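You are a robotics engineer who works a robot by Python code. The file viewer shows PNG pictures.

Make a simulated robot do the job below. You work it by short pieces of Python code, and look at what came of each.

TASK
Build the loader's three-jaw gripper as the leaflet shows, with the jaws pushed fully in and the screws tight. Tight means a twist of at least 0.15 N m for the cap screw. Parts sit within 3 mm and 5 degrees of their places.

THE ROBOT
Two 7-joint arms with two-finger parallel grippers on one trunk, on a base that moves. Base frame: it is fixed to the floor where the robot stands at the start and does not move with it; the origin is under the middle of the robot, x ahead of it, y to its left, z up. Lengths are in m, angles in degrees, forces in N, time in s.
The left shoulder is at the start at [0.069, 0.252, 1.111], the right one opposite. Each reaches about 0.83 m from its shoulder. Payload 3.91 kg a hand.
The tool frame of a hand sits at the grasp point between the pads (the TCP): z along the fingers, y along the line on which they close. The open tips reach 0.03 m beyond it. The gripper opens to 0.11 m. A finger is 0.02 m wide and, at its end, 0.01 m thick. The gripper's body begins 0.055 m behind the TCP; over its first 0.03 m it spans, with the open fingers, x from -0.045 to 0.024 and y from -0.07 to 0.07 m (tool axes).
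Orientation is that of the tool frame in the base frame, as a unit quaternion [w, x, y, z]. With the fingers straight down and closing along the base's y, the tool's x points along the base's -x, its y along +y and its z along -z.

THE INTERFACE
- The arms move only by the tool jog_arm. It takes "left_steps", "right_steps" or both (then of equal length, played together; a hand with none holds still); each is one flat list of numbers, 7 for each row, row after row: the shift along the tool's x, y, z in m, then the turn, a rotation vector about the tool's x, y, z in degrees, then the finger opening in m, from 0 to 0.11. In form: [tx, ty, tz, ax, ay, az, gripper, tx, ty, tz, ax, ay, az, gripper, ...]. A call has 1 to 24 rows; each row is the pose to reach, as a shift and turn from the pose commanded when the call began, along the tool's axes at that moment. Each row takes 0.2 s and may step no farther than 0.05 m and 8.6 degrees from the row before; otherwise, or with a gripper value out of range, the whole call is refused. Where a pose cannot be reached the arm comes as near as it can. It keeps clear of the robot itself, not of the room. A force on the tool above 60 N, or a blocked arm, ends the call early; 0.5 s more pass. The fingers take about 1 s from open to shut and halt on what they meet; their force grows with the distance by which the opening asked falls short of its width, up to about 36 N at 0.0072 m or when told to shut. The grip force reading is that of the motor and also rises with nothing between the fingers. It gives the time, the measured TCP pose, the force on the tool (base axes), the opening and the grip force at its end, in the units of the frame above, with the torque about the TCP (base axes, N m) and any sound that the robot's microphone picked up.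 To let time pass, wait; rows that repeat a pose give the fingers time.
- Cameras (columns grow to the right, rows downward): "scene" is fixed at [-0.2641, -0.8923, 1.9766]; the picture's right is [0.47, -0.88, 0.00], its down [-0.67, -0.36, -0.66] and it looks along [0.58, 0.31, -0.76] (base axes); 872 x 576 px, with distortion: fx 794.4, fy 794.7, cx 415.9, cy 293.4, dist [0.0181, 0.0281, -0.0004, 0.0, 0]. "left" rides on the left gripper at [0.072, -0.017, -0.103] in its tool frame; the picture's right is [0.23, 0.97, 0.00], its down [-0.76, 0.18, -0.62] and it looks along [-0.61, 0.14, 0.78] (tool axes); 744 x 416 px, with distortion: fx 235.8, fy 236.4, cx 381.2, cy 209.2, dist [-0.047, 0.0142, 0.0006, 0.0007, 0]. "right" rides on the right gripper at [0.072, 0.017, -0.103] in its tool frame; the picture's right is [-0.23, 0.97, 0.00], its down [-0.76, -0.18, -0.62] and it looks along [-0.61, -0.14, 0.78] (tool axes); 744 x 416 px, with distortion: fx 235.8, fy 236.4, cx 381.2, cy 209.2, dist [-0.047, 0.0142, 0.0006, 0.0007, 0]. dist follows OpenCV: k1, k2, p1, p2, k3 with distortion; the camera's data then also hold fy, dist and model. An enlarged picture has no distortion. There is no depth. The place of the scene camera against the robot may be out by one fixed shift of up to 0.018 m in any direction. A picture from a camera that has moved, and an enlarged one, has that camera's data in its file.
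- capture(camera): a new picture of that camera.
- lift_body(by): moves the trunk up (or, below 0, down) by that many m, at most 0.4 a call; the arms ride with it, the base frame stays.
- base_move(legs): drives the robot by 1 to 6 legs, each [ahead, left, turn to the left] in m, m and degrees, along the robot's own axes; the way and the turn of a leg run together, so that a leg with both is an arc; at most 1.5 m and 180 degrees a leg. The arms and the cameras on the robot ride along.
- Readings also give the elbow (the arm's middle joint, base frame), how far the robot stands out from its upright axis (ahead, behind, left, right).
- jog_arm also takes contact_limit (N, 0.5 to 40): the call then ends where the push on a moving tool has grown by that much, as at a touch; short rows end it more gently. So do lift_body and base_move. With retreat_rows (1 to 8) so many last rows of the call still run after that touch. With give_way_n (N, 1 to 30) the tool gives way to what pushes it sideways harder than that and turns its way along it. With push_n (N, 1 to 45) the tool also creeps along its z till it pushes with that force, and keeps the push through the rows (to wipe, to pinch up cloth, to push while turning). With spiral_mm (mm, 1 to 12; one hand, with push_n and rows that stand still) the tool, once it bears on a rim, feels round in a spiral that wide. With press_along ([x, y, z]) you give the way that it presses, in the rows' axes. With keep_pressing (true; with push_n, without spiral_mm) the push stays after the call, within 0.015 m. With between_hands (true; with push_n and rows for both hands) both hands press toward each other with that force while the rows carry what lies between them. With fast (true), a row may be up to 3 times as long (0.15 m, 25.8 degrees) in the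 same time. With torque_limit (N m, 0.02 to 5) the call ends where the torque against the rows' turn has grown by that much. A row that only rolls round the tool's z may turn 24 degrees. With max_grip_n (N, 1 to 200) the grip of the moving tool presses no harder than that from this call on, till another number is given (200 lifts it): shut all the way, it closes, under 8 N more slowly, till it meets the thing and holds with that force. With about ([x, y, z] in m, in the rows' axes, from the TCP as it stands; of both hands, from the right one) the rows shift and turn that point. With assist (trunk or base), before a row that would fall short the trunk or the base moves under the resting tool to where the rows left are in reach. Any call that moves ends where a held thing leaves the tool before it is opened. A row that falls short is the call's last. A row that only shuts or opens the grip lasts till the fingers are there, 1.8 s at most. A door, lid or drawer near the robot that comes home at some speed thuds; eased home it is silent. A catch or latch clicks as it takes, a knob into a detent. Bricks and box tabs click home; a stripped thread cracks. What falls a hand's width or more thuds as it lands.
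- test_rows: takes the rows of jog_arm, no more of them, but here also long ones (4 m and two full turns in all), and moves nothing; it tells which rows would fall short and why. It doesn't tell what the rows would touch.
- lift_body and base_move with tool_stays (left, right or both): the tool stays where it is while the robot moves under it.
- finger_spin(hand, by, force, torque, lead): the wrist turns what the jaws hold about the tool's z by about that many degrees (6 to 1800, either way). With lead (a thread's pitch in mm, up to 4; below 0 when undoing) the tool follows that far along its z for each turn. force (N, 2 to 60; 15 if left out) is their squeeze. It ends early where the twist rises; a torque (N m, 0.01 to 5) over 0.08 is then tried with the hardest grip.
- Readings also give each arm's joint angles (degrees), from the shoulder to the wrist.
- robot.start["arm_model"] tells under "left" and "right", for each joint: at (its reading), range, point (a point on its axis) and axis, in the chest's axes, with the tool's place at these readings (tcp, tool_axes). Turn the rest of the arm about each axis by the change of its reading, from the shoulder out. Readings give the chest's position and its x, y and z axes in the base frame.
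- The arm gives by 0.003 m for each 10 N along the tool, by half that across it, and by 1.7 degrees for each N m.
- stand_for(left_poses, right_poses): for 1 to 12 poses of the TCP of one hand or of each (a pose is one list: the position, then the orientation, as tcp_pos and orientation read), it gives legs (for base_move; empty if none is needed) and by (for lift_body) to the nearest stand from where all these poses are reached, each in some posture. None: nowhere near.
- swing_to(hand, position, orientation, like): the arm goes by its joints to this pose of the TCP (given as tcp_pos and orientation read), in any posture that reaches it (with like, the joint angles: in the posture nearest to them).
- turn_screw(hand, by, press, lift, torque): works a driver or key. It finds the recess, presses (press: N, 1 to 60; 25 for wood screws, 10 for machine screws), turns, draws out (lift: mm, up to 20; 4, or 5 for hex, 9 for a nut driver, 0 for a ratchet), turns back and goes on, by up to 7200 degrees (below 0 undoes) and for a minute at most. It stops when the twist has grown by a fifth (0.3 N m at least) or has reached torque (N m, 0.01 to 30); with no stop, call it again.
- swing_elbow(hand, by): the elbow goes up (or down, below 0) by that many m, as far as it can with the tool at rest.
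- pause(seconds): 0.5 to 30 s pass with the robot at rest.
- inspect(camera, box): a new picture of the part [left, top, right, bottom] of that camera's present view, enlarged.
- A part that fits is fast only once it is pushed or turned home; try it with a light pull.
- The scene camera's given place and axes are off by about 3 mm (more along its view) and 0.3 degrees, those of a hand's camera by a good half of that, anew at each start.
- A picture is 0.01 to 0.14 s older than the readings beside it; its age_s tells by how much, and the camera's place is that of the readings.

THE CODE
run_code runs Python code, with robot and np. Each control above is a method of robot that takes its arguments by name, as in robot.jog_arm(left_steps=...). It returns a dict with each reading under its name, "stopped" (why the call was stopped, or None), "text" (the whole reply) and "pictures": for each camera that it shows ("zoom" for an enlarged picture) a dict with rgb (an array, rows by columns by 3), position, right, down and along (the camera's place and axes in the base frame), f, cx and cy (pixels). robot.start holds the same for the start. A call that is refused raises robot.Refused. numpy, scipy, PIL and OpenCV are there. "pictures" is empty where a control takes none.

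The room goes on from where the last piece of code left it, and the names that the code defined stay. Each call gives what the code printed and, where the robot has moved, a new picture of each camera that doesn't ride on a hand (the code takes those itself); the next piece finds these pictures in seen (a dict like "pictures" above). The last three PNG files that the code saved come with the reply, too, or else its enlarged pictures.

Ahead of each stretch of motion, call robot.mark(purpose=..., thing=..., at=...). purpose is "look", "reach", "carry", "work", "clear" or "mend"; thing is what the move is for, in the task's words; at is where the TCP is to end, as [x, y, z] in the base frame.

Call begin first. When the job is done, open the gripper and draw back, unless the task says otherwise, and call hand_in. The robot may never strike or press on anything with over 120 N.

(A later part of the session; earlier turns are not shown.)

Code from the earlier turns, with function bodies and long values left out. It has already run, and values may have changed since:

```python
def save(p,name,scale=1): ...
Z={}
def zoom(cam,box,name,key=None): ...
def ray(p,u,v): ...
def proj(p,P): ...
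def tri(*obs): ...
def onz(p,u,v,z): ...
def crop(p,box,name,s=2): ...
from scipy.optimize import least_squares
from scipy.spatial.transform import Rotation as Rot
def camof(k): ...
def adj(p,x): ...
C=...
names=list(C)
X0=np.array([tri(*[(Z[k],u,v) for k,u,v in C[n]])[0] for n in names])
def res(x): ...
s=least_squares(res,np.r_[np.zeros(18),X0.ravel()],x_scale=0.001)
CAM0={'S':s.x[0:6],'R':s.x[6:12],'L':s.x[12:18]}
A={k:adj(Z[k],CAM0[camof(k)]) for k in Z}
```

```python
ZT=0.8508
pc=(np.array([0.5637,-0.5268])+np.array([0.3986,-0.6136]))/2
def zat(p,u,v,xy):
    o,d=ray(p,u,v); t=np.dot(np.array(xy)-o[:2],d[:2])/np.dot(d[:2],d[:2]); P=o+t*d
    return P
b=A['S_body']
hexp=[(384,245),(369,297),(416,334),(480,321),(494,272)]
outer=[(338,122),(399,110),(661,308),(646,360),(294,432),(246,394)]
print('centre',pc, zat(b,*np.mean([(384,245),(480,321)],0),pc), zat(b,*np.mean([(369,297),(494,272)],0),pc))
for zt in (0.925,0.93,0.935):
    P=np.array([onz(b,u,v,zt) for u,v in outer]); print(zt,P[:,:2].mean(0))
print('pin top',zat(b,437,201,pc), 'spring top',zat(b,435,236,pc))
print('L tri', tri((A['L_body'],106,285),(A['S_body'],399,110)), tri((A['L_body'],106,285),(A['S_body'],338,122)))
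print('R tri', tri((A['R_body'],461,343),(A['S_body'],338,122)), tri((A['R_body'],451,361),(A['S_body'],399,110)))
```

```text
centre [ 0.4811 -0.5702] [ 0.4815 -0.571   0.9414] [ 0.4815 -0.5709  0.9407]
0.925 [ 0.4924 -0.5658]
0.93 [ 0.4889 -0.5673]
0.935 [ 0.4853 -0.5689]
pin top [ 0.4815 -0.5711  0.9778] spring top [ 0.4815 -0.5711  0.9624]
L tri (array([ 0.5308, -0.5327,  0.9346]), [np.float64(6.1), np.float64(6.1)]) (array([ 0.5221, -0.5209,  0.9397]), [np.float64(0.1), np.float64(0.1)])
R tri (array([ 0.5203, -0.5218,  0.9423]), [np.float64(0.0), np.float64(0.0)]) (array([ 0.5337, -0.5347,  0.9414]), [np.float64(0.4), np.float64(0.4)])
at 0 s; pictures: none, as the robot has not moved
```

```python
zt=0.9408
P=np.array([onz(b,u,v,zt) for u,v in outer]); c0=P[:,:2].mean(0); print(c0)
for i in range(3):
    a,bb=P[2*i],P[2*i+1]; m=(a+bb)[:2]/2-c0
    print('slot',np.degrees(np.arctan2(m[1],m[0])),np.linalg.norm(m),'w',np.linalg.norm(a-bb), np.linalg.norm(a[:2]-c0))
for u,v in hexp:
    m=onz(b,u,v,zt)[:2]-c0; print('hex',np.degrees(np.arctan2(m[1],m[0])),np.linalg.norm(m))
# lip thickness, floor
print('lip',zat(b,247,411,P[5][:2]), zat(b,660,325,P[2][:2]))
# jaw 1
j=A['S_j1']; zj=0.8708
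pts=np.array([onz(j,u,v,zj) for u,v in [(212,43),(258,78),(139,190),(129,190),(96,164),(95,155),(213.5,78.5)]]); 
pin=onz(j,140.5,140.5,0.876); ax=(pin-pts[6])[:2]; ax/=np.linalg.norm(ax); ay=np.array([-ax[1],ax[0]])
print('j1 dir',np.degrees(np.arctan2(ax[1],ax[0])))
f=lambda P:np.round(1000*np.array([(P[:2]-pts[6][:2])@ax,(P[:2]-pts[6][:2])@ay,P[2]-ZT]),1)
print([f(p) for p in pts],f(pin))
print('foot bottom',[f(onz(j,u,v,ZT)) for u,v in [(263,125),(147,235),(138,235),(79,190)]])
print('foot top',[f(onz(j,u,v,ZT+0.005)) for u,v in [(263,114),(147,225),(138,225),(79,180),(79,172)]])
# finger C
pts2=np.array([onz(j,u,v,0.8652) for u,v in [(590,457),(675,505),(752,368),(643,461.5)]])
ax2=(pts2[2]-pts2[1])[:2]; L=np.linalg.norm(ax2); ax2/=L; ay2=np.array([-ax2[1],ax2[0]])
f2=lambda P:np.round(1000*np.array([(P[:2]-pts2[3][:2])@ax2,(P[:2]-pts2[3][:2])@ay2,P[2]-ZT]),1)
print('fC',np.degrees(np.arctan2(ax2[1],ax2[0])),[f2(p) for p in pts2])
big=onz(A['R_j1'],180,217,0.8652); print('big',big,f2(big))
print('post base',[f2(onz(j,u,v,0.8652)) for u,v in [(624,418),(693,455)]])
print('cap top', [f2(tri((j,u,v),(A['R_j1'],u2,v2))[0]) for u,v,u2,v2 in [(671,293,39,243)]],tri((j,671,293),(A['R_j1'],39,243)))
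print('key', tri((A['S_rack'],521,400),(A['R_rack'],233,275)))
```

```text
[ 0.4812 -0.5707]
slot 42.692756865617746 0.06306253196591334 w 0.018105160005370005 0.06376336162305313
slot -77.59212963198088 0.0632308865274889 w 0.018677576592297893 0.0640065918946448
slot 162.41726091207497 0.06287477052548522 w 0.01817171392396903 0.06336274252062415
hex 69.90913629679795 0.01889397377573434
hex 131.96220081921223 0.01771022510307701
hex -166.76073888751688 0.017686448469507614
hex -105.48205400464234 0.018297304841543502
hex -47.695580385491496 0.018350269006984655
lip [ 0.424  -0.5433  0.933 ] [ 0.504  -0.6308  0.9331]
j1 dir 164.51858623846823
[array([-8.9, -7.7, 20. ]), array([-8.7,  8.9, 20. ]), array([42.3,  8. , 20. ]), array([44.2,  6. , 20. ]), array([44. , -5.8, 20. ]), array([42. , -7.9, 20. ]), array([ 0.,  0., 20.])] [32.6  0.  25.2]
foot bottom [array([-9.1, 12.9,  0. ]), array([41.2, 12.1,  0. ]), array([42.9, 10.3,  0. ]), array([ 43. , -10.9,   0. ])]
foot top [array([-9. , 12.3,  5. ]), array([41.4, 11.7,  5. ]), array([43.1,  9.9,  5. ]), array([ 43.2, -11.2,   5. ]), array([ 41.2, -12.9,   5. ])]
fC -5.029713791836391 [array([-6.4, 12.3, 14.4]), array([ -7.1, -12.5,  14.4]), array([ 41.5, -12.5,  14.4]), array([ 0. ,  0. , 14.4])]
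big [ 0.4453 -0.8492  0.8652] [32.6  0.  14.4]
post base [array([ 9.1,  9.7, 14.4]), array([  8.9, -10.2,  14.4])]
cap top [array([11.1,  9.3, 64.6])] (array([ 0.4247, -0.8381,  0.9154]), [np.float64(6.2), np.float64(6.2)])
key (array([ 0.5186, -0.8826,  0.8769]), [np.float64(0.1), np.float64(0.1)])
at 0 s; pictures: none, as the robot has not moved
```

```python
crop(Z['S_body'],(200,340,360,500),'a.png',5)
zoom('left',[0,55,45,90],'b.png','L_slot')
zoom('right',[255,185,325,250],'c.png','R_slot')
for k in ['L_slot','R_slot']: A[k]=adj(Z[k],CAM0[camof(k)]); print(k,[Z[k][q] for q in('f','cx','cy')])
```

```text
L_slot [2629.6, 4366.5, 1770.0]
R_slot [1493.5, 956.1, 155.4]
at 0 s; pictures: a.png, b.png, c.png
```

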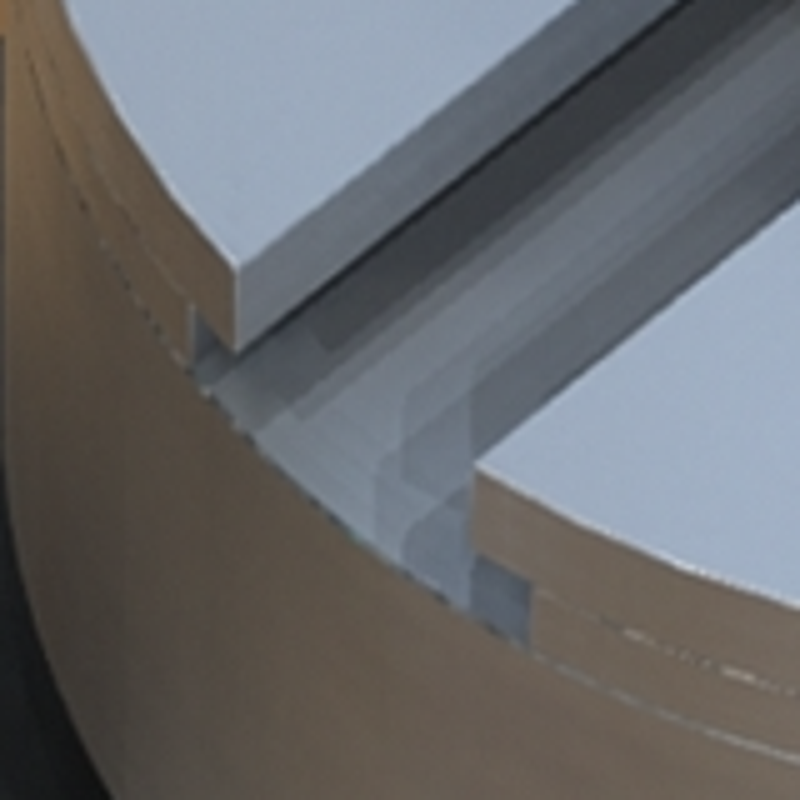

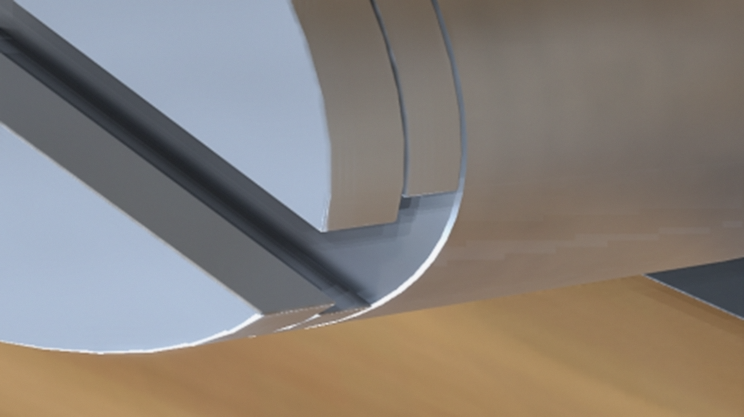

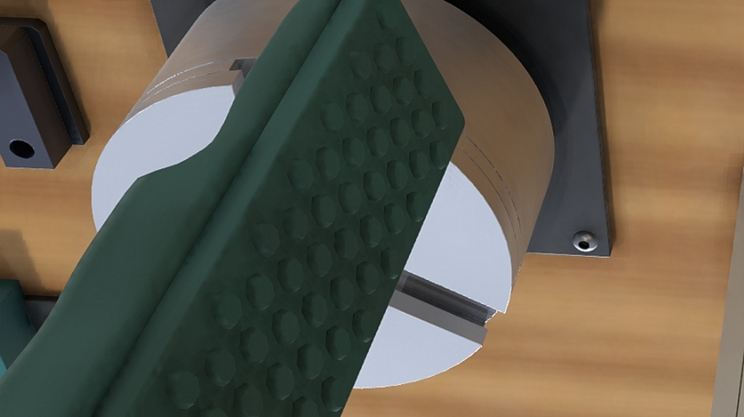

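```python
BC=np.array([0.4812,-0.5707]); RB=0.0638
def oncyl(p,u,v,c=BC,R=RB):
    o,d=ray(p,u,v); oo=o[:2]-c; a=d[:2]@d[:2]; bq=2*oo@d[:2]; cq=oo@oo-R*R
    t=(-bq-np.sqrt(bq*bq-4*a*cq))/(2*a); return o+t*d
def uv(a): a=np.radians(a); return np.array([np.cos(a),np.sin(a)])
e=uv(162.6); n=uv(252.6)
for u,v in [(237,263),(237,353),(191,300),(191,372),(476,462),(476,553),(532,582),(532,652)]:
    P=oncyl(b,200+(u+.5)/5-.5,340+(v+.5)/5-.5); print(np.round(1000*np.array([(P[:2]-BC)@e,(P[:2]-BC)@n,P[2]-ZT]),1))
st=A['star']
print('star tips',[onz(st,u,v,ZT+0.003) for u,v in [(151,65),(323,119),(192,200)]])
T=np.array([onz(st,u,v,ZT+0.003) for u,v in [(151,65),(323,119),(192,200)]]); sc=T[:,:2].mean(0)
print(sc,[ (np.degrees(np.arctan2(*(t[:2]-sc)[::-1])),np.linalg.norm(t[:2]-sc)) for t in T], zat(st,229,97,sc))
print('hub dia',np.linalg.norm(onz(st,194,97,0.866)-onz(st,263,99,0.866)),'hole',np.linalg.norm(onz(st,213,97,0.866)-onz(st,245,97,0.866)),'arm w',np.linalg.norm(onz(st,140,73,0.854)-onz(st,162,58,0.854)))
print('pin dia',np.linalg.norm(onz(b,419,205,0.977)-onz(b,455,205,0.977)))
h=onz(st,501.5,399.5,0.8708); pn=onz(st,551.5,320,0.876); print('j2',h,pn,np.degrees(np.arctan2(*(pn-h)[1::-1])),np.linalg.norm((pn-h)[:2]))
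h=onz(A['R_jL'],172.5,269.5,0.8708); pn=onz(A['R_jL'],217.5,157.5,0.876); print('jL',h,pn,np.degrees(np.arctan2(*(pn-h)[1::-1])),np.linalg.norm((pn-h)[:2]))
h=onz(A['L_jf'],455.5,173,0.8652); pn=onz(A['L_jf'],487,293,0.8652); print('fA small,big',h,pn,np.degrees(np.arctan2(*(pn-h)[1::-1])),np.linalg.norm((pn-h)[:2]))
h=onz(A['L_f'],427.5,274.5,0.8652); pn=onz(A['L_f'],330,185,0.8652); print('fB small,big',h,pn,np.degrees(np.arctan2(*(pn-h)[1::-1])),np.linalg.norm((pn-h)[:2]))
kx=(0.5186,-0.8826); print('key top',zat(A['S_rack'],586,170,kx))
for u,v in [(668,97),(500,258)]: print(onz(A['S_rack'],u,v,0.985))
# leaflet and table corners
S0=adj(robot.start['pictures']['scene'],CAM0['S'])
print('leaflet',onz(S0,409,318,ZT),onz(S0,283,205,ZT),onz(S0,483,268,ZT))
print('table edge',onz(S0,172,258,ZT),onz(S0,500,572,ZT),onz(S0,760,360,ZT),onz(S0,566,574,ZT))
print('leaf top',[zat(S0,477,176,xy) for xy in [(0.62,-0.50),(0.64,-0.505)]])
```

```text
[63.2 -8.7 91.5]
[63.2 -8.6 83.4]
[ 62.5 -12.9  83.3]
[ 62.5 -12.9  76.7]
[63.1  9.5 90.9]
[63.1  9.7 82.7]
[62.4 13.3 82.9]
[62.4 13.4 76.5]
star tips [array([ 0.7459, -0.689 ,  0.8538]), array([ 0.7503, -0.7468,  0.8538]), array([ 0.698 , -0.7213,  0.8538])]
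[ 0.7314 -0.7191] [(np.float64(64.20814980717032), np.float64(0.03333523952446699)), (np.float64(-55.793015604394704), np.float64(0.0335897249286727)), (np.float64(-176.1697981525938), np.float64(0.033462618560071065))] [ 0.7314 -0.719   0.8689]
hub dia 0.02220791411196319 hole 0.010347743458287723 arm w 0.010377067397434383
pin dia 0.009788061617210223
j2 [ 0.6537 -0.835   0.8708] [ 0.6861 -0.8393  0.876 ] -7.477171113423181 0.03268984773977016
jL [ 0.4235 -0.3773  0.8708] [ 0.3963 -0.359   0.876 ] 146.06374213883132 0.03279480659003033
fA small,big [ 0.4253 -0.3015  0.8652] [ 0.4582 -0.298   0.8652] 6.111555724844187 0.03308221321981615
fB small,big [ 0.5599 -0.1818  0.8652] [ 0.5402 -0.208   0.8652] -126.93052387655293 0.032844000189504216
key top [ 0.5185 -0.8775  0.9823]
[ 0.5485 -0.8892  0.985 ]
[ 0.4802 -0.8667  0.985 ]
leaflet [ 0.5487 -0.4528  0.8508] [ 0.6934 -0.0739  0.8508] [ 0.7275 -0.5206  0.8508]
table edge [0.4631 0.0319 0.8508] [ 0.1922 -0.7957  0.8508] [ 0.756  -1.0445  0.8508] [ 0.2347 -0.8812  0.8508]
leaf top [array([ 0.6331, -0.5319,  1.1611]), array([ 0.6484, -0.5256,  1.1469])]
at 0 s; pictures: none, as the robot has not moved
```

```python
def Rpsi(psi):
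    # fingers down; -x_tool points along heading psi
    a=np.radians(psi); x=-np.array([np.cos(a),np.sin(a),0]); z=np.array([0,0,-1.]); y=np.cross(z,x)
    return np.array([x,y,z]).T
def R2q(R):
    q=Rot.from_matrix(R).as_quat(); return [q[3],q[0],q[1],q[2]]
def q2R(q): return Rot.from_quat([q[1],q[2],q[3],q[0]]).as_matrix()
def pose(x,y,z,psi): return [float(v) for v in [x,y,z]+R2q(Rpsi(psi))]
PS=[pose(0.665,-0.836,ZT+0.04,-7.5),pose(0.455,-0.697,ZT+0.04,-15.5),pose(0.414,-0.371,ZT+0.04,-34),
    pose(*(BC+0.1*uv(162.6)),ZT+0.12,-17.4),pose(*(BC+0.1*uv(-77.4)),ZT+0.12,-77.4),pose(*(BC+0.1*uv(42.6)),ZT+0.12,42.6),
    pose(0.731,-0.719,ZT+0.035,-30),pose(0.5186,-0.8826,ZT+0.2,-18),pose(0.55,-0.195,ZT+0.07,53),pose(0.44,-0.3,ZT+0.07,6),pose(0.428,-0.848,ZT+0.07,-5),pose(*(BC+0.06*uv(162.6)),ZT+0.26,-17.4)]
r=robot.stand_for(right_poses=PS); print(r)
def ony(p,u,v,y):
    o,d=ray(p,u,v); return o+d*(y-o[1])/d[1]
for nm,(u,v) in dict(knee=(168,545),knee2=(150,515),chest=(165,340),hip=(100,470),hd=(110,270)).items(): print(nm,[ony(S0,u,v,y) for y in (-0.05,-0.12,-0.2)])
# leaflet top corner
o,d=ray(S0,477,176); nn=np.r_[uv(69.1),0]; P=o+d*((np.array([0.5487,-0.4528,ZT])-o)@nn)/(d@nn); print('leaflet top right',P)
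for nm,(u,v) in dict(leg1=(262,470),leg2=(243,447)).items(): print(nm,onz(S0,u,v,0))
```

```text
{'stopped': None, 'text': 'legs: [[0.0, -0.375, 0.0], [0.0, 0.0, 30.0]]\nby: -0.2', 'legs': [[0.0, -0.375, 0.0], [0.0, 0.0, 30.0]], 'by': -0.2, 'pictures': {}}
knee [array([ 0.1369, -0.05  ,  0.2501]), array([ 0.1038, -0.12  ,  0.3934]), array([ 0.066 , -0.2   ,  0.5572])]
knee2 [array([ 0.1346, -0.05  ,  0.4069]), array([ 0.1017, -0.12  ,  0.5373]), array([ 0.0641, -0.2   ,  0.6863])]
chest [array([ 0.3235, -0.05  ,  0.7964]), array([ 0.275 , -0.12  ,  0.8947]), array([ 0.2196, -0.2   ,  1.0071])]
hip [array([ 0.0948, -0.05  ,  0.6672]), array([ 0.0652, -0.12  ,  0.7761]), array([ 0.0313, -0.2   ,  0.9007])]
hd [array([ 0.2753, -0.05  ,  1.0377]), array([ 0.2308, -0.12  ,  1.1162]), array([ 0.1799, -0.2   ,  1.2059])]
leaflet top right [ 0.6923 -0.5076  1.1064]
leg1 [ 0.4854 -0.0171  0.    ]
leg2 [0.5197 0.0726 0.    ]
at 0 s; pictures: scene
```

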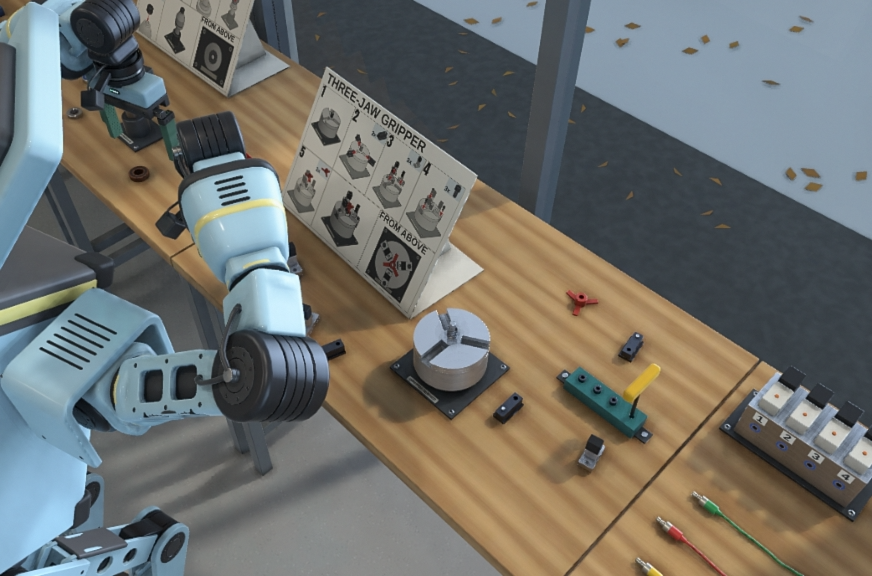

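```python
ST=dict(robot.start)
def cur(h='right',s=None):
    s=s or ST
    return np.array(s[h+'_tcp_pos'],float), q2R(s[h+'_orientation'])
def mkrows(poses,h='right',base=None):
    p0,R0=base or cur(h); out=[]
    for p,R,g in poses:
        out+=list(R0.T@(np.array(p)-p0))+list(np.degrees(Rot.from_matrix(R0.T@R).as_rotvec()))+[g]
    return [float(v) for v in out]
AM=robot.start['arm_model']['right']
def fk(q,AM=AM):
    R=np.eye(3); t=np.zeros(3); pts=[]
    for i in range(7):
        a=np.array(AM['axis'][i]); a=a/np.linalg.norm(a); p=np.array(AM['point'][i])
        pts.append(R@p+t)
        Ri=Rot.from_rotvec(a*np.radians(q[i]-AM['at'][i])).as_matrix()
        t=R@(p-Ri@p)+t; R=R@Ri
    return R@np.array(AM['tcp'])+t, R@np.array(AM['tool_axes']).T, pts
CP=np.array(robot.start['chest position']); CA=np.array(robot.start['chest axes']).T
p,R,pts=fk(AM['at']); print(CP+CA@p, CA@R, CP+CA@pts[3])
seq=[('j2',0.665,-0.836,0.04,-7.5),('sA',*(BC+0.1*uv(162.6)),0.12,-17.4),('j1',0.455,-0.697,0.04,-15.5),('sB',*(BC+0.1*uv(-77.4)),0.12,-77.4),('jL',0.414,-0.371,0.04,-34),('sC',*(BC+0.1*uv(42.6)),0.12,42.6),
 ('fB',0.55,-0.195,0.07,53),('fA',0.44,-0.3,0.07,6),('fC',0.428,-0.848,0.07,-5),('scr',0.55,-0.785,0.06,-17),('key',0.5186,-0.8826,0.22,-18),('kA',*(BC+0.06*uv(162.6)),0.26,-17.4),('kB',*(BC+0.06*uv(-77.4)),0.26,-17.4),('star',0.731,-0.719,0.035,-30)]
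def tobase(x,y,z,psi,bx,by,hd):
    Rz=Rot.from_euler('z',-hd,degrees=True).as_matrix()
    return Rz@np.array([x-bx,y-by,ZT+z]),Rpsi(psi-hd),0.05
for st_ in [(0.08,-0.33,0),(0.06,-0.36,10),(0.10,-0.30,0)]:
    print(st_)
    for half in (seq[:7],seq[7:]):
        try:
            r=robot.test_rows(right_steps=mkrows([tobase(*s_[1:],*st_) for s_ in half])); print(r['text'])
        except robot.Refused as ex: print('ref',ex)
```

```text
[ 0.2941 -0.3183  1.1899] [[-1.0001  0.0001  0.0003]
 [ 0.0001  1.      0.0002]
 [-0.0003  0.0002 -1.0001]] [ 0.0891 -0.5324  1.2931]
(0.08, -0.33, 0)
right hand would fall short: row 2, 5, 6, 7 (row 2: joint 4 at its end (1 is at the shoulder); short by 0.019 m and 0.0 degrees; another posture of the arm reaches the last pose; with assist the robot looks for a place from which the rows are in reach)
right hand would fall short: row 1, 2 (row 1: joint 2 at its end (1 is at the shoulder); short by 0.168 m and 2.0 degrees; another posture of the arm reaches the last pose; with assist the robot looks for a place from which the rows are in reach)
(0.06, -0.36, 10)
right hand would fall short: row 2, 3, 5, 6, 7 (row 2: joint 4 at its end (1 is at the shoulder); short by 0.058 m and 1.0 degrees; another posture of the arm reaches the last pose; with assist the robot looks for a place from which the rows are in reach)
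right hand would fall short: row 1, 2, 4, 5, 6 (row 1: joint 2 at its end (1 is at the shoulder); short by 0.127 m and 1.0 degrees; another posture of the arm reaches the last pose; with assist the robot looks for a place from which the rows are in reach)
(0.1, -0.3, 0)
right hand would fall short: row 2, 3, 5, 6, 7 (row 2: joint 4 at its end (1 is at the shoulder); short by 0.052 m and 1.0 degrees; another posture of the arm reaches the last pose; with assist the robot looks for a place from which the rows are in reach)
right hand would fall short: row 1, 2 (row 1: joint 2 at its end (1 is at the shoulder); short by 0.134 m and 2.0 degrees; another posture of the arm reaches the last pose; with assist the robot looks for a place from which the rows are in reach)
at 0 s; pictures: scene
```

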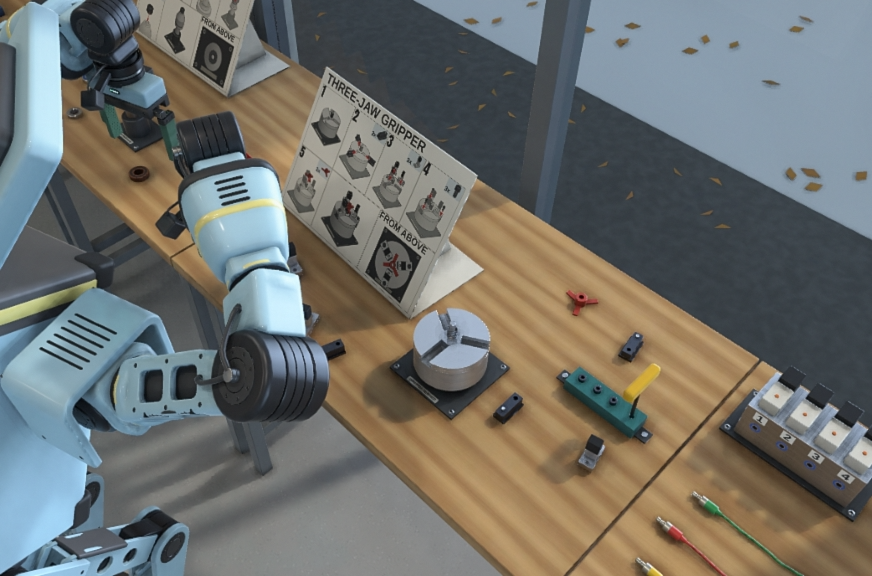

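```python
print({k:robot.start[k] for k in ['right_tcp_pos','right_orientation','left_orientation']})
def tst(seq,st_,h='right'):
    # go via a point above the first target
    try:
        r=robot.test_rows(**{h+'_steps':mkrows([tobase(*s_[1:],*st_) for s_ in seq],h)}); return r['text']
    except robot.Refused as ex: return 'ref %s'%ex
sA=('sA',*(BC+0.095*uv(162.6)),0.122); sB=('sB',*(BC+0.095*uv(-77.4)),0.122); sC=('sC',*(BC+0.095*uv(42.6)),0.122)
T={'j2':('j2',0.665,-0.836,0.04,-7.5),'j2b':('j2',0.665,-0.836,0.04,-187.5),'sA':sA+(-17.4,),'sAb':sA+(-197.4,),'j1':('j1',0.455,-0.697,0.04,-15.5),'sB':sB+(-77.4,),'jL':('jL',0.414,-0.371,0.04,-34),'sC':sC+(42.6,),'sCb':sC+(-137.4,),
 'fB':('fB',0.55,-0.195,0.07,-127),'fBb':('fB',0.55,-0.195,0.07,53),'fA':('fA',0.44,-0.3,0.07,6),'fC':('fC',0.428,-0.848,0.07,-5),'key':('key',0.5186,-0.8826,0.22,-18),'kA':('kA',*(BC+0.06*uv(162.6)),0.26,-17.4),'star':('star',0.731,-0.719,0.035,-30)}
for st_ in [(0.066,-0.41,0),(0.07,-0.46,0),(0.02,-0.46,12)]:
    print('==',st_)
    for k,t in T.items():
        s_=[t] if t[4]>-170 else [t[:4]+(-90,),t]
        print(k,tst(s_,st_)[:170])
```

```text
{'right_tcp_pos': [0.2928, -0.3182, 1.1899], 'right_orientation': [0.001, 0.0, 1.0, 0.001], 'left_orientation': [0.001, 0.001, 1.0, 0.0]}
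== (0.066, -0.41, 0)
j2 every row is in reach
j2b right hand would fall short: row 2 (row 2: joint 7 at its end (1 is at the shoulder); short by 0.001 m and 161.0 degrees; another posture of the arm reaches the last pose
sA every row is in reach
sAb right hand would fall short: row 2 (row 2: joint 1, 7 at its end (1 is at the shoulder); short by 0.002 m and 69.0 degrees; another posture of the arm reaches the last po
j1 every row is in reach
sB every row is in reach
jL right hand would fall short: row 1 (row 1: joint 2 at its end (1 is at the shoulder); short by 0.184 m and 13.0 degrees; another posture of the arm reaches the last pose;
sC right hand would fall short: row 1 (row 1: the arm would meet the other arm; short by 0.079 m and 9.0 degrees; another posture of the arm reaches the last pose; with assi
sCb right hand would fall short: row 1 (row 1: the arm would meet the other arm; short by 0.081 m and 31.0 degrees; another posture of the arm reaches the last pose; with ass
fB right hand would fall short: row 1 (row 1: the arm would meet the other arm; short by 0.382 m and 77.0 degrees; no clear posture reaches the last pose from here; it does 
fBb right hand would fall short: row 1 (row 1: the arm would meet the other arm; short by 0.382 m and 33.0 degrees; no clear posture reaches the last pose from here; it does 
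fA right hand would fall short: row 1 (row 1: joint 2 at its end (1 is at the shoulder); short by 0.252 m and 3.0 degrees; another posture of the arm reaches the last pose; 
fC every row is in reach
key every row is in reach
kA every row is in reach
star right hand would fall short: row 1 (row 1: joint 2 at its end (1 is at the shoulder); short by 0.013 m and 0.0 degrees; another posture of the arm reaches the last pose; 
== (0.07, -0.46, 0)
j2 every row is in reach
j2b right hand would fall short: row 2 (row 2: joint 7 at its end (1 is at the shoulder); short by 0.001 m and 154.0 degrees; another posture of the arm reaches the last pose
sA right hand would fall short: row 1 (row 1: joint 2 at its end (1 is at the shoulder); short by 0.027 m and 1.0 degrees; another posture of the arm reaches the last pose; 
sAb right hand would fall short: row 1, 2 (row 1: joint 2 at its end (1 is at the shoulder); short by 0.029 m and 8.0 degrees; another posture of the arm reaches the last pos
j1 every row is in reach
sB every row is in reach
jL right hand would fall short: row 1 (row 1: joint 2 at its end (1 is at the shoulder); short by 0.238 m and 15.0 degrees; another posture of the arm reaches the last pose;
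sC right hand would fall short: row 1 (row 1: the arm would meet the other arm; short by 0.144 m and 16.0 degrees; another posture of the arm reaches the last pose; with ass
sCb right hand would fall short: row 1 (row 1: the arm would meet the other arm; short by 0.144 m and 50.0 degrees; another posture of the arm reaches the last pose; with ass
fB right hand would fall short: row 1 (row 1: joint 2 at its end (1 is at the shoulder); short by 0.424 m and 80.0 degrees; no clear posture reaches the last pose from here;
fBb right hand would fall short: row 1 (row 1: joint 2 at its end (1 is at the shoulder); short by 0.424 m and 33.0 degrees; no clear posture reaches the last pose from here;
fA right hand would fall short: row 1 (row 1: joint 2 at its end (1 is at the shoulder); short by 0.302 m and 4.0 degrees; another posture of the arm reaches the last pose; 
fC every row is in reach
key every row is in reach
kA right hand would fall short: row 1 (row 1: the arm would meet the other arm; short by 0.019 m and 1.0 degrees; the last pose is in reach with the trunk moved by 0.05 m; w
star right hand would fall short: row 1 (row 1: joint 2 at its end (1 is at the shoulder); short by 0.034 m and 2.0 degrees; another posture of the arm reaches the last pose; 
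== (0.02, -0.46, 12)
j2 every row is in reach
j2b right hand would fall short: row 2 (row 2: joint 7 at its end (1 is at the shoulder); short by 0.0 m and 157.0 degrees; another posture of the arm reaches the last pose; 
sA every row is in reach
sAb right hand would fall short: row 2 (row 2: joint 1, 7 at its end (1 is at the shoulder); short by 0.001 m and 65.0 degrees; another posture of the arm reaches the last po
j1 every row is in reach
sB every row is in reach
jL right hand would fall short: row 1 (row 1: joint 2 at its end (1 is at the shoulder); short by 0.148 m and 15.0 degrees; another posture of the arm reaches the last pose;
sC every row is in reach
sCb every row is in reach
fB right hand would fall short: row 1 (row 1: the arm would meet the other arm; short by 0.376 m and 86.0 degrees; no clear posture reaches the last pose from here; it does 
fBb right hand would fall short: row 1 (row 1: the arm would meet the other arm; short by 0.377 m and 25.0 degrees; no clear posture reaches the last pose from here; it does 
fA right hand would fall short: row 1 (row 1: joint 2 at its end (1 is at the shoulder); short by 0.223 m and 2.0 degrees; another posture of the arm reaches the last pose; 
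fC every row is in reach
key every row is in reach
kA every row is in reach
star every row is in reach
at 0 s; pictures: scene
```

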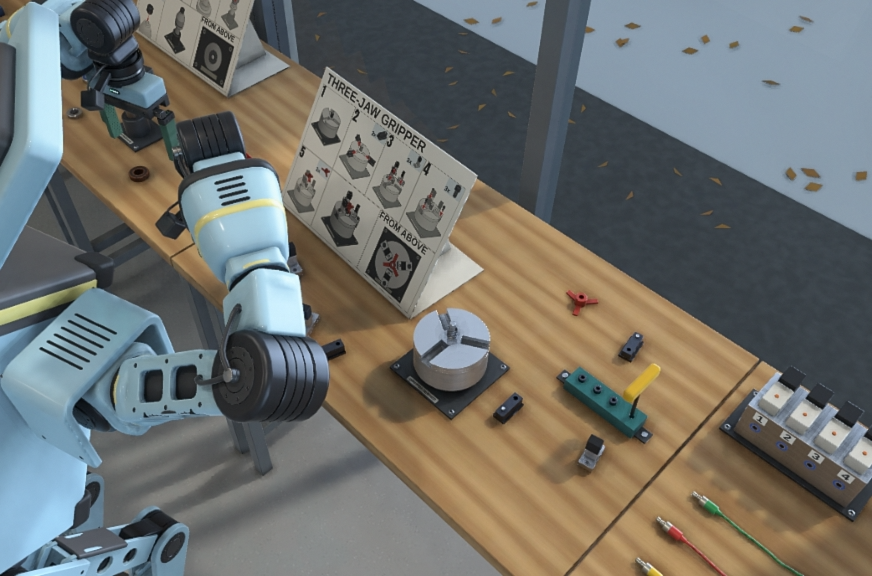

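```python
def make_fk(h):
    AM=robot.start['arm_model'][h]
    ax=np.array(AM['axis']); ax/=np.linalg.norm(ax,axis=1)[:,None]; pt=np.array(AM['point']); at=np.array(AM['at'])
    Ks=[np.array([[0,-a[2],a[1]],[a[2],0,-a[0]],[-a[1],a[0],0]]) for a in ax]; K2=[k@k for k in Ks]
    tcp=np.array(AM['tcp']); TA=np.array(AM['tool_axes']).T; U,_,Vt=np.linalg.svd(TA); TA=U@Vt
    def f(q):
        R=np.eye(3); t=np.zeros(3); P=[];Ax=[]
        for i in range(7):
            P.append(R@pt[i]+t); Ax.append(R@ax[i]); a=np.radians(q[i]-at[i])
            Ri=np.eye(3)+np.sin(a)*Ks[i]+(1-np.cos(a))*K2[i]
            t=R@(pt[i]-Ri@pt[i])+t; R=R@Ri
        return R@tcp+t,R@TA,np.array(P),np.array(Ax)
    return f,np.array(AM['range'])
FK={h:make_fk(h) for h in('left','right')}
U,_,Vt=np.linalg.svd(CA); CA=U@Vt
def ik(h,p,R,q0,cp=None,ca=None,wj7=0.0):
    f,rg=FK[h]; cp=CP if cp is None else cp; ca=CA if ca is None else ca
    pc=ca.T@(p-cp); Rc=ca.T@R; mid=rg.mean(1); half=(rg[:,1]-rg[:,0])/2
    def r(q):
        pp,RR,_,_=f(q); w=((q-mid)/half)**3*0.02; w[6]*=wj7
        return np.r_[(pp-pc)*30,Rot.from_matrix(RR@Rc.T).as_rotvec()*10,w]
    s=least_squares(r,q0); q=s.x; pp,RR,P,_=f(q)
    return q,np.linalg.norm(pp-pc),cp+ca@P[3]
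T['sAin']=('x',*(BC+0.04*uv(162.6)),0.122,-17.4); T['kB']=('kB',*(BC+0.06*uv(-77.4)),0.26,-17.4); T['kC']=('kB',*(BC+0.06*uv(42.6)),0.26,-17.4)
for st_ in [(0.066,-0.41,0),(0.02,-0.44,12)]:
    print('==',st_)
    for k,t in T.items():
        p,R,_=tobase(*t[1:],*st_)
        q,er,el=ik('right',p,R,np.array([130,40,60,90,-100,-90,-80.]))
        print(k,np.round(q),round(er*1000,1),el)
```

```text
== (0.066, -0.41, 0)
j2 [122. -15. 100.  71. -96. -82. -47.] 0.0 [ 0.399  -0.1945  1.1215]
j2b [122. -15. 100.  71. -96. -82. 133.] 0.0 [ 0.399  -0.1944  1.1215]
sA [ 197.  -10. -157.  138. -171.  -27. -326.] 0.0 [ 0.1674 -0.1837  1.4234]
sAb [140.  28.  80. 243. -74. -82. -77.] 0.3 [ 0.3291 -0.4365  1.215 ]
j1 [  63.  -31.   29.  131.  -61. -133.  -46.] 0.0 [ 0.2541 -0.0916  0.8837]
sB [  79.  -35.   27.  121.  -74. -135.   17.] 0.0 [ 0.302  -0.0739  0.9504]
jL [ 126.   -5.   76.  268.  -83.  -76. -231.] 0.7 [ 0.4006 -0.2551  1.1607]
sC [ 139.   16.   70.  278.  -69.  -80. -342.] 0.9 [ 0.3598 -0.3718  1.2277]
sCb [  73.  -31.   -1.  103.  -39. -145.  127.] 0.0 [ 0.2883 -0.0809  0.9255]
fB [ 122.  -37.   80.  336.  -79.  -87. -172.] 7.9 [ 0.3521 -0.0744  1.1304]
fBb [ 122.  -37.   80.  336.  -79.  -87. -352.] 8.0 [ 0.3521 -0.0745  1.1303]
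fA [ 128.  -15.   80.  285.  -79.  -81. -278.] 1.2 [ 0.3943 -0.194   1.1669]
fC [ 146.  -20.  117.  126. -103.  -62.  -91.] 0.0 [ 0.3612 -0.1614  1.2477]
key [ 138.  -18.   87.   98. -109.  -96.  -63.] 0.0 [ 0.377  -0.1763  1.2192]
kA [  91.  -44.    7.  122. -110. -152.  -57.] 0.0 [ 0.2956 -0.0223  1.0236]
star [  98.  -13.   45.   54.  -49. -106.    4.] 0.0 [ 0.3844 -0.1975  1.0121]
sAin [ 140.   31.   76.  252.  -74.  -82. -269.] 0.4 [ 0.3209 -0.4482  1.2139]
kB [ 102.  -40.   29.  112.  -97. -141.  -52.] 0.0 [ 0.3319 -0.0515  1.0604]
kC [  97.  -43.   17.  101.  -78. -148.  -23.] 0.0 [ 0.3126 -0.033   1.0436]
== (0.02, -0.44, 12)
j2 [120.  -5.  97.  73. -93. -83. -48.] 0.0 [ 0.4042 -0.2508  1.1142]
j2b [120.  -5.  97.  73. -93. -83. 132.] 0.0 [ 0.4042 -0.2506  1.1143]
sA [ 140.   38.   78.  243.  -75.  -84. -254.] 0.3 [ 0.2966 -0.4799  1.2048]
sAb [ 191.    7.  201.  138.  154.  -29. -110.] 0.0 [ 0.2012 -0.2814  1.4173]
j1 [  72.  -31.   44.  132.  -67. -126.  -50.] 0.0 [ 0.2883 -0.0982  0.9109]
sB [  88.  -33.   42.  122.  -80. -127.   15.] 0.0 [ 0.33   -0.0886  0.9803]
jL [ 129.    5.   72.  269.  -80.  -73. -231.] 0.7 [ 0.3932 -0.3087  1.1756]
sC [ 140.   26.   67.  278.  -69.  -80. -340.] 0.9 [ 0.3332 -0.4247  1.2248]
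sCb [  78.  -32.   16.  103.  -54. -138.  118.] 0.0 [ 0.306  -0.0831  0.9462]
fB [ 123.  -28.   71.  338.  -70.  -85. -173.] 8.7 [ 0.3767 -0.1237  1.1429]
fBb [ 123.  -28.   71.  338.  -69.  -85. -353.] 8.7 [ 0.3766 -0.1236  1.1433]
fA [ 130.   -6.   75.  286.  -75.  -78. -278.] 1.2 [ 0.3969 -0.2491  1.181 ]
fC [135. -15. 103. 128. -97. -74. -93.] 0.0 [ 0.389  -0.1962  1.1936]
key [ 138.   -9.   84.  100. -110.  -95.  -63.] 0.0 [ 0.3839 -0.2305  1.2239]
kA [  96.  -41.   17.  123. -110. -147.  -51.] 0.0 [ 0.3178 -0.0406  1.0386]
star [117. -10.  93.  56. -90. -86.  -4.] 0.0 [ 0.4025 -0.2217  1.0966]
sAin [ 140.   41.   75.  252.  -75.  -84. -266.] 0.4 [ 0.2847 -0.4922  1.202 ]
kB [ 110.  -36.   41.  113. -102. -133.  -49.] 0.0 [ 0.3505 -0.0724  1.0885]
kC [ 104.  -40.   31.  102.  -86. -140.  -24.] 0.0 [ 0.3333 -0.0519  1.0662]
at 0 s; pictures: none, as the robot has not moved
```

```python
def ikb(h,p,R,q0,cp=None,ca=None,reg=0.0,qn=None,elz=None):
    f,rg=FK[h]; cp=CP if cp is None else cp; ca=CA if ca is None else ca
    pc=ca.T@(p-cp); Rc=ca.T@R; lo=rg[:,0].copy(); hi=rg[:,1].copy(); lo[6]=-500; hi[6]=500
    mid=rg.mean(1); half=(rg[:,1]-rg[:,0])/2
    def r(q):
        pp,RR,P,_=f(q); m=np.minimum(q-lo,hi-q); w=0.05*np.exp(-m/12); w[3]=0
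        return np.r_[(pp-pc)*30,Rot.from_matrix(RR@Rc.T).as_rotvec()*10,w]
    s=least_squares(r,np.clip(q0,lo+1,hi-1),bounds=(lo,hi),max_nfev=60); q=s.x; pp,RR,P,_=f(q)
    return q,np.linalg.norm(pp-pc)+0.1*np.linalg.norm(Rot.from_matrix(RR@Rc.T).as_rotvec()),cp+ca@P[3]
for st_ in [(0.066,-0.41,0),(0.02,-0.44,12)]:
    print('==',st_)
    for k,t in T.items():
        p,R,_=tobase(*t[1:],*st_)
        q,er,el=ikb('right',p,R,np.array([135,30,75,100,-85,-85,-80.]))
        print(k,np.round(q),round(er*1000,1),el)
```

```text
== (0.066, -0.41, 0)
j2 [ 136.   -9.  127.   71. -120.  -66.  -42.] 0.0 [ 0.3932 -0.2247  1.1919]
j2b [ 134.  -11.  122.   71. -115.  -69.  136.] 0.0 [ 0.3951 -0.2165  1.18  ]
sA [ 170.  -23.  147.  143. -103.  -53.  -72.] 185.3 [ 0.2863 -0.1378  1.3387]
sAb [ 170.  -23.  147.  143. -103.  -53.  108.] 185.5 [ 0.2863 -0.1378  1.3387]
j1 [ 162.  -23.  147.  128. -107.  -44.  -62.] 40.8 [ 0.3156 -0.1378  1.3067]
sB [ 170.  -23.  147.  115. -127.  -56.   23.] 64.7 [ 0.2863 -0.1378  1.3387]
jL [163. -23. 147. 144. -92. -64. -65.] 334.4 [ 0.314  -0.1378  1.3087]
sC [ 150.  -23.  147.   64. -133.  -83.  -61.] 169.5 [ 0.3509 -0.1378  1.2514]
sCb [ 150.  -23.  147.   64. -133.  -83.  119.] 169.6 [ 0.3509 -0.1378  1.2514]
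fB [ 118.  -23.  147.    2. -128.  -94.  149.] 254.8 [ 0.3825 -0.1378  1.0825]
fBb [ 118.  -23.  147.    2. -128.  -94.  -31.] 254.7 [ 0.3825 -0.1378  1.0825]
fA [ 118.  -23.  147.    2. -132. -103.   17.] 278.3 [ 0.3822 -0.1378  1.0787]
fC [ 157.  -14.  128.  126. -111.  -50.  -86.] 0.0 [ 0.3391 -0.1964  1.3014]
key [ 151.  -17.  103.   98. -120.  -83.  -57.] 0.0 [ 0.3495 -0.1824  1.2806]
kA [ 123.  -23.   29.  144. -151. -115. -123.] 256.4 [ 0.3797 -0.1362  1.1588]
star [ 132.  -14.  131.   54. -124.  -70.    2.] 0.0 [ 0.3941 -0.1922  1.1664]
sAin [ 170.  -23.  147.  124. -119.  -59.  -48.] 166.6 [ 0.2863 -0.1378  1.3387]
kB [ 170.  -23.  143.   87. -141.  -84.  -16.] 124.6 [ 0.2858 -0.1392  1.3398]
kC [ 170.  -23.  147.   70. -139.  -95.   -3.] 149.4 [ 0.2863 -0.1378  1.3387]
== (0.02, -0.44, 12)
j2 [ 130.   -3.  112.   73. -107.  -73.  -46.] 0.0 [ 0.4002 -0.2632  1.1618]
j2b [ 132.   -2.  116.   73. -111.  -70.  135.] 0.0 [ 0.3976 -0.2693  1.1753]
sA [ 170.  -23.  147.  135. -111.  -52.  -49.] 147.8 [ 0.2863 -0.1378  1.3387]
sAb [ 170.  -23.  147.  135. -111.  -52.  131.] 147.9 [ 0.2863 -0.1378  1.3387]
j1 [ 162.  -22.  145.  132. -105.  -41.  -55.] 0.1 [ 0.3158 -0.1414  1.3085]
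sB [ 170.  -23.  146.  119. -127.  -51.   31.] 19.5 [ 0.2861 -0.1383  1.3391]
jL [ 114.  -23.  147.    2. -142. -101.   68.] 232.0 [ 0.3794 -0.1378  1.0586]
sC [ 159.  -23.  147.   87. -131.  -70.  -65.] 104.8 [ 0.326  -0.1378  1.2928]
sCb [ 159.  -23.  147.   87. -131.  -70.  115.] 104.9 [ 0.326  -0.1378  1.2928]
fB [ 119.  -23.  147.    2. -135.  -91.  161.] 147.1 [ 0.383  -0.1378  1.0881]
fBb [ 119.  -23.  147.    2. -135.  -91.  -19.] 146.9 [ 0.383  -0.1378  1.0881]
fA [ 119.  -23.  147.    2. -137. -101.   29.] 204.3 [ 0.3827 -0.1378  1.0847]
fC [ 151.   -9.  117.  128. -106.  -56.  -89.] 0.0 [ 0.3594 -0.2276  1.2767]
key [ 144.   -9.   91.  100. -115.  -89.  -61.] 0.0 [ 0.3718 -0.229   1.2529]
kA [ 125.  -23.   51.  138. -126. -115.  -94.] 226.2 [ 0.3822 -0.1442  1.1611]
star [ 126.   -8.  113.   56. -108.  -76.   -2.] 0.0 [ 0.4023 -0.2315  1.1402]
sAin [ 170.  -23.  147.  122. -121.  -56.  -33.] 117.3 [ 0.2863 -0.1378  1.3387]
kB [ 136.  -23.   77.   93. -109. -115.  -46.] 136.5 [ 0.3717 -0.1496  1.2117]
kC [ 170.  -23.  147.   78. -142.  -86.    4.] 98.2 [ 0.2863 -0.1378  1.3387]
at 0 s; pictures: none, as the robot has not moved
```

```python
for st_ in [(0.066,-0.41,0),(0.02,-0.44,12)]:
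    print('==',st_)
    for k,t in T.items():
        p,R,_=tobase(*t[1:],*st_)
        q,er,el=ikb('right',p,R,np.array([135,30,-75,100,-70,85,-90.]))
        print(k,np.round(q),round(er*1000,1),el)
```

```text
== (0.066, -0.41, 0)
j2 [ 125.   51. -106.   71.  -83.   81. -154.] 0.0 [ 0.3012 -0.4935  1.1265]
j2b [ 125.   51. -106.   71.  -83.   81.   26.] 0.0 [ 0.3013 -0.4935  1.1265]
sA [137.  39. -96. 138. -77.  83. -65.] 0.0 [ 0.3351 -0.4395  1.1923]
sAb [ 137.   39.  -96.  138.  -77.   83. -245.] 0.0 [ 0.3352 -0.4393  1.1923]
j1 [ 127.   67. -105.  131.  -93.   82. -101.] 0.0 [ 0.2281 -0.5468  1.125 ]
sB [ 138.   56. -103.  121.  -80.   87.  -40.] 0.0 [ 0.2697 -0.5134  1.1731]
jL [ 125.    6. -101.  113.  -88.   78.  -40.] 0.0 [ 0.4028 -0.2587  1.1417]
sC [ 136.   27. -102.  103.  -76.   83. -150.] 0.0 [ 0.3674 -0.3799  1.1956]
sCb [ 136.   27. -102.  103.  -76.   83.   30.] 0.0 [ 0.3674 -0.3799  1.1956]
fB [119. -23. -90.  52. -90.  88.  22.] 20.8 [ 0.3648 -0.0951  1.1108]
fBb [ 119.  -23.  -90.   52.  -90.   88. -158.] 20.8 [ 0.3648 -0.0951  1.1108]
fA [125.  -5. -96.  96. -84.  83. -86.] 0.0 [ 0.3978 -0.1961  1.144 ]
fC [  71.   92.  -43.  126.  -89.   88. -141.] 0.0 [ 0.0913 -0.586   1.1205]
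key [ 153.   74. -106.   98.  -78.  106. -138.] 0.0 [ 0.1721 -0.5652  1.1712]
kA [149.  40. -86. 122. -58.  96. -78.] 0.0 [ 0.3065 -0.4431  1.251 ]
star [ 122.   30. -106.   54.  -79.   80. -128.] 0.0 [ 0.3721 -0.3953  1.1214]
sAin [137.  42. -99. 129. -78.  84. -77.] 0.0 [ 0.3265 -0.4522  1.1893]
kB [151.  48. -96. 112. -63.  99. -97.] 0.0 [ 0.2774 -0.4815  1.2391]
kC [149.  31. -95. 101. -63.  95. -92.] 0.0 [ 0.3319 -0.3983  1.2593]
== (0.02, -0.44, 12)
j2 [ 125.   64. -105.   73.  -85.   82. -152.] 0.0 [ 0.2431 -0.5384  1.1219]
j2b [ 124.   64. -103.   73.  -85.   82. -332.] 0.0 [ 0.2428 -0.5386  1.1196]
sA [137.  49. -98. 138. -78.  85. -63.] 0.0 [ 0.3015 -0.4826  1.1836]
sAb [ 137.   49.  -98.  138.  -78.   85. -243.] 0.0 [ 0.3017 -0.4825  1.1836]
j1 [ 125.   78. -103.  132.  -94.   84.  -98.] 0.0 [ 0.169  -0.5719  1.1152]
sB [ 139.   67. -104.  122.  -81.   90.  -37.] 0.0 [ 0.2186 -0.5484  1.1578]
jL [ 127.   16. -103.  112.  -87.   77.  -39.] 0.0 [ 0.3961 -0.3154  1.1495]
sC [ 136.   38. -104.  103.  -77.   84. -148.] 0.0 [ 0.3397 -0.4343  1.1887]
sCb [ 136.   38. -104.  103.  -77.   84.   32.] 0.0 [ 0.3397 -0.4343  1.1887]
fB [119. -21. -91.  35. -89.  90.  15.] 0.1 [ 0.3708 -0.1071  1.1127]
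fBb [ 119.  -21.  -91.   35.  -89.   90. -165.] 0.1 [ 0.3708 -0.107   1.1127]
fA [ 128.    5. -100.   95.  -81.   80.  -86.] 0.0 [ 0.4006 -0.2526  1.1602]
fC [  92.  105.  -68.  128.  -87.   83. -139.] 0.0 [ 0.0237 -0.5816  1.1479]
key [ 153.   86. -100.  100.  -83.  113. -135.] 0.0 [ 0.1169 -0.5826  1.1364]
kA [151.  48. -89. 123. -59.  99. -74.] 0.0 [ 0.277  -0.4817  1.2393]
star [ 123.   43. -106.   56.  -80.   81. -126.] 0.0 [ 0.3342 -0.4572  1.1207]
sAin [ 138.   52. -101.  130.  -79.   86.  -74.] 0.0 [ 0.2891 -0.4957  1.1794]
kB [153.  58. -98. 113. -65. 102. -94.] 0.0 [ 0.2396 -0.5183  1.2225]
kC [150.  40. -98. 102. -64.  97. -90.] 0.0 [ 0.3053 -0.4456  1.2495]
at 0 s; pictures: none, as the robot has not moved
```

```python
r=robot.capture(camera='right'); R0p=adj(r['pictures']['right'],CAM0['R'])
for u,v in [(385,90),(412,93),(402,150),(372,148),(670,115),(700,117)]: print(onz(R0p,u/1.5,v/1.5,0))
for P in [(0.3,-0.3,0.2),(0.3,0,0.2),(0.3,0.25,0.2),(0.35,0,0.2),(0.2,0,0.2),(0.25,0.2,0.2)]: print(P,proj(S0,np.array(P,float)))
zoom('right',[100,20,330,130],'a.png','R_leg')
zoom('scene',[0,330,330,576],'b.png','S_leg')
for st_ in [(0.06,-0.45,0),(0.075,-0.45,-5)]:
    print('==',st_)
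    for k in ['j2','sA','j1','sB','fC','key','kA','kB','kC','star','jL','sC','fA']:
        t=T[k]; p,R,_=tobase(*t[1:],*st_)
        q,er,el=ikb('right',p,R,np.array([135,30,-75,100,-70,85,-90.])); print(k,np.round(q),round(er*1000,1),el)
    for k in ['jL','sC','sA','sAin','fA','fB','fBb']:
        t=T[k]; p,R,_=tobase(*t[1:],*st_)
        q,er,el=ikb('left',p,R,np.array([135,30,-75,100,100,-95,80.])); print('L',k,np.round(q),round(er*1000,1),el)
```

```text
[ 0.2052 -0.9022  0.    ]
[ 0.2337 -0.8225  0.    ]
[ 0.3814 -0.9394  0.    ]
[ 0.3499 -1.0382  0.    ]
[ 0.4851 -0.0307  0.    ]
[0.5123 0.0654 0.    ]
(0.3, -0.3, 0.2) [[302.8048 542.6122]]
(0.3, 0, 0.2) [[200.3094 487.5369]]
(0.3, 0.25, 0.2) [[121.718  445.5393]]
(0.35, 0, 0.2) [[212.9655 471.2634]]
(0.2, 0, 0.2) [[173.7629 521.6549]]
(0.25, 0.2, 0.2) [[123.3518 469.463 ]]
== (0.06, -0.45, 0)
j2 [ 125.   48. -106.   72.  -83.   80. -149.] 0.0 [ 0.3147 -0.4797  1.1282]
sA [136.  31. -96. 133. -77.  82. -62.] 0.0 [ 0.3584 -0.3978  1.1977]
j1 [ 127.   59. -105.  130.  -92.   81.  -94.] 0.0 [ 0.2657 -0.5229  1.131 ]
sB [ 137.   49. -103.  119.  -79.   86.  -35.] 0.0 [ 0.2987 -0.4863  1.1808]
fC [ 126.   86.  -98.  129.  -90.   89. -133.] 0.0 [ 0.1208 -0.583   1.1137]
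key [ 153.   71. -106.  101.  -76.  104. -132.] 0.0 [ 0.1881 -0.5577  1.18  ]
kA [148.  33. -86. 118. -59.  95. -75.] 0.0 [ 0.3275 -0.4065  1.2588]
kB [150.  42. -95. 110. -63.  97. -94.] 0.0 [ 0.3004 -0.4524  1.2481]
kC [148.  24. -95.  97. -63.  94. -90.] 0.0 [ 0.3462 -0.3626  1.2641]
star [ 122.   26. -106.   52.  -78.   80. -125.] 0.0 [ 0.3828 -0.3701  1.121 ]
jL [123.  -0. -98. 105. -89.  81. -41.] 0.0 [ 0.4025 -0.2223  1.1276]
sC [ 136.   21. -102.   98.  -75.   82. -148.] 0.0 [ 0.3802 -0.3424  1.1975]
fA [122. -11. -93.  86. -86.  86. -89.] 0.0 [ 0.3901 -0.1581  1.1292]
L jL [ 128.   27. -105.  128.   89.  -77.   66.] 0.0 [0.3765 0.3789 1.1501]
L sC [ 134.    2. -100.   82.  106.  -83.  120.] 0.0 [0.3945 0.2354 1.1902]
L sA [134.  -2. -93. 106. 104. -82.  89.] 0.0 [0.3903 0.2086 1.1969]
L sAin [133.  -4. -95.  94. 104. -84.  79.] 0.0 [0.3907 0.1986 1.1897]
L fA [ 131.   42. -104.  130.   94.  -80.   93.] 0.0 [0.3334 0.4507 1.1621]
L fB [ 131.   51. -105.  109.   95.  -82.  -70.] 0.0 [0.2976 0.4928 1.1515]
L fBb [ 130.   51. -105.  109.   95.  -82.  110.] 0.0 [0.2976 0.4932 1.1492]
== (0.075, -0.45, -5)
j2 [ 125.   41. -106.   70.  -82.   80. -149.] 0.0 [ 0.3396 -0.4494  1.1297]
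sA [136.  25. -95. 131. -77.  82. -63.] 0.0 [ 0.3711 -0.367   1.2007]
j1 [ 127.   52. -105.  128.  -92.   80.  -94.] 0.0 [ 0.2955 -0.4982  1.1358]
sB [ 137.   43. -102.  117.  -78.   84.  -35.] 0.0 [ 0.3225 -0.4583  1.1868]
fC [ 131.   79. -103.  128.  -89.   88. -132.] 0.0 [ 0.1592 -0.5745  1.1229]
key [ 151.   65. -106.  100.  -74.  101. -132.] 0.0 [ 0.2173 -0.5409  1.1943]
kA [148.  27. -85. 117. -59.  94. -76.] 0.0 [ 0.34   -0.378   1.2633]
kB [149.  36. -94. 108. -62.  96. -95.] 0.0 [ 0.3181 -0.4248  1.2547]
kC [148.  19. -94.  94. -62.  94. -92.] 0.0 [ 0.3552 -0.3306  1.2672]
star [ 121.   18. -105.   48.  -79.   81. -127.] 0.0 [ 0.3951 -0.3299  1.1172]
jL [120.  -5. -96. 103. -90.  84. -43.] 0.0 [ 0.3985 -0.1912  1.1137]
sC [ 135.   14. -101.   95.  -75.   82. -150.] 0.0 [ 0.388  -0.3074  1.1986]
fA [121. -17. -92.  84. -88.  88. -90.] 0.0 [ 0.3792 -0.1261  1.1209]
L jL [ 128.   33. -105.  135.   88.  -78.   73.] 0.0 [0.3631 0.4077 1.1482]
L sC [ 135.   10. -101.   91.  106.  -82.  126.] 0.0 [0.3918 0.2792 1.1973]
L sA [135.   2. -93. 112. 104. -81.  96.] 0.0 [0.3915 0.2339 1.2011]
L sAin [134.   1. -95. 102. 104. -82.  86.] 0.0 [0.3924 0.23   1.1971]
L fA [ 132.   49. -104.  137.   93.  -81.   98.] 0.0 [0.3064 0.4831 1.1573]
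L fB [ 131.   61. -105.  118.   93.  -84.  -67.] 0.0 [0.2525 0.5294 1.1438]
L fBb [ 131.   61. -105.  118.   93.  -84.  113.] 0.0 [0.2525 0.5294 1.1437]
at 0 s; pictures: a.png, b.png
```

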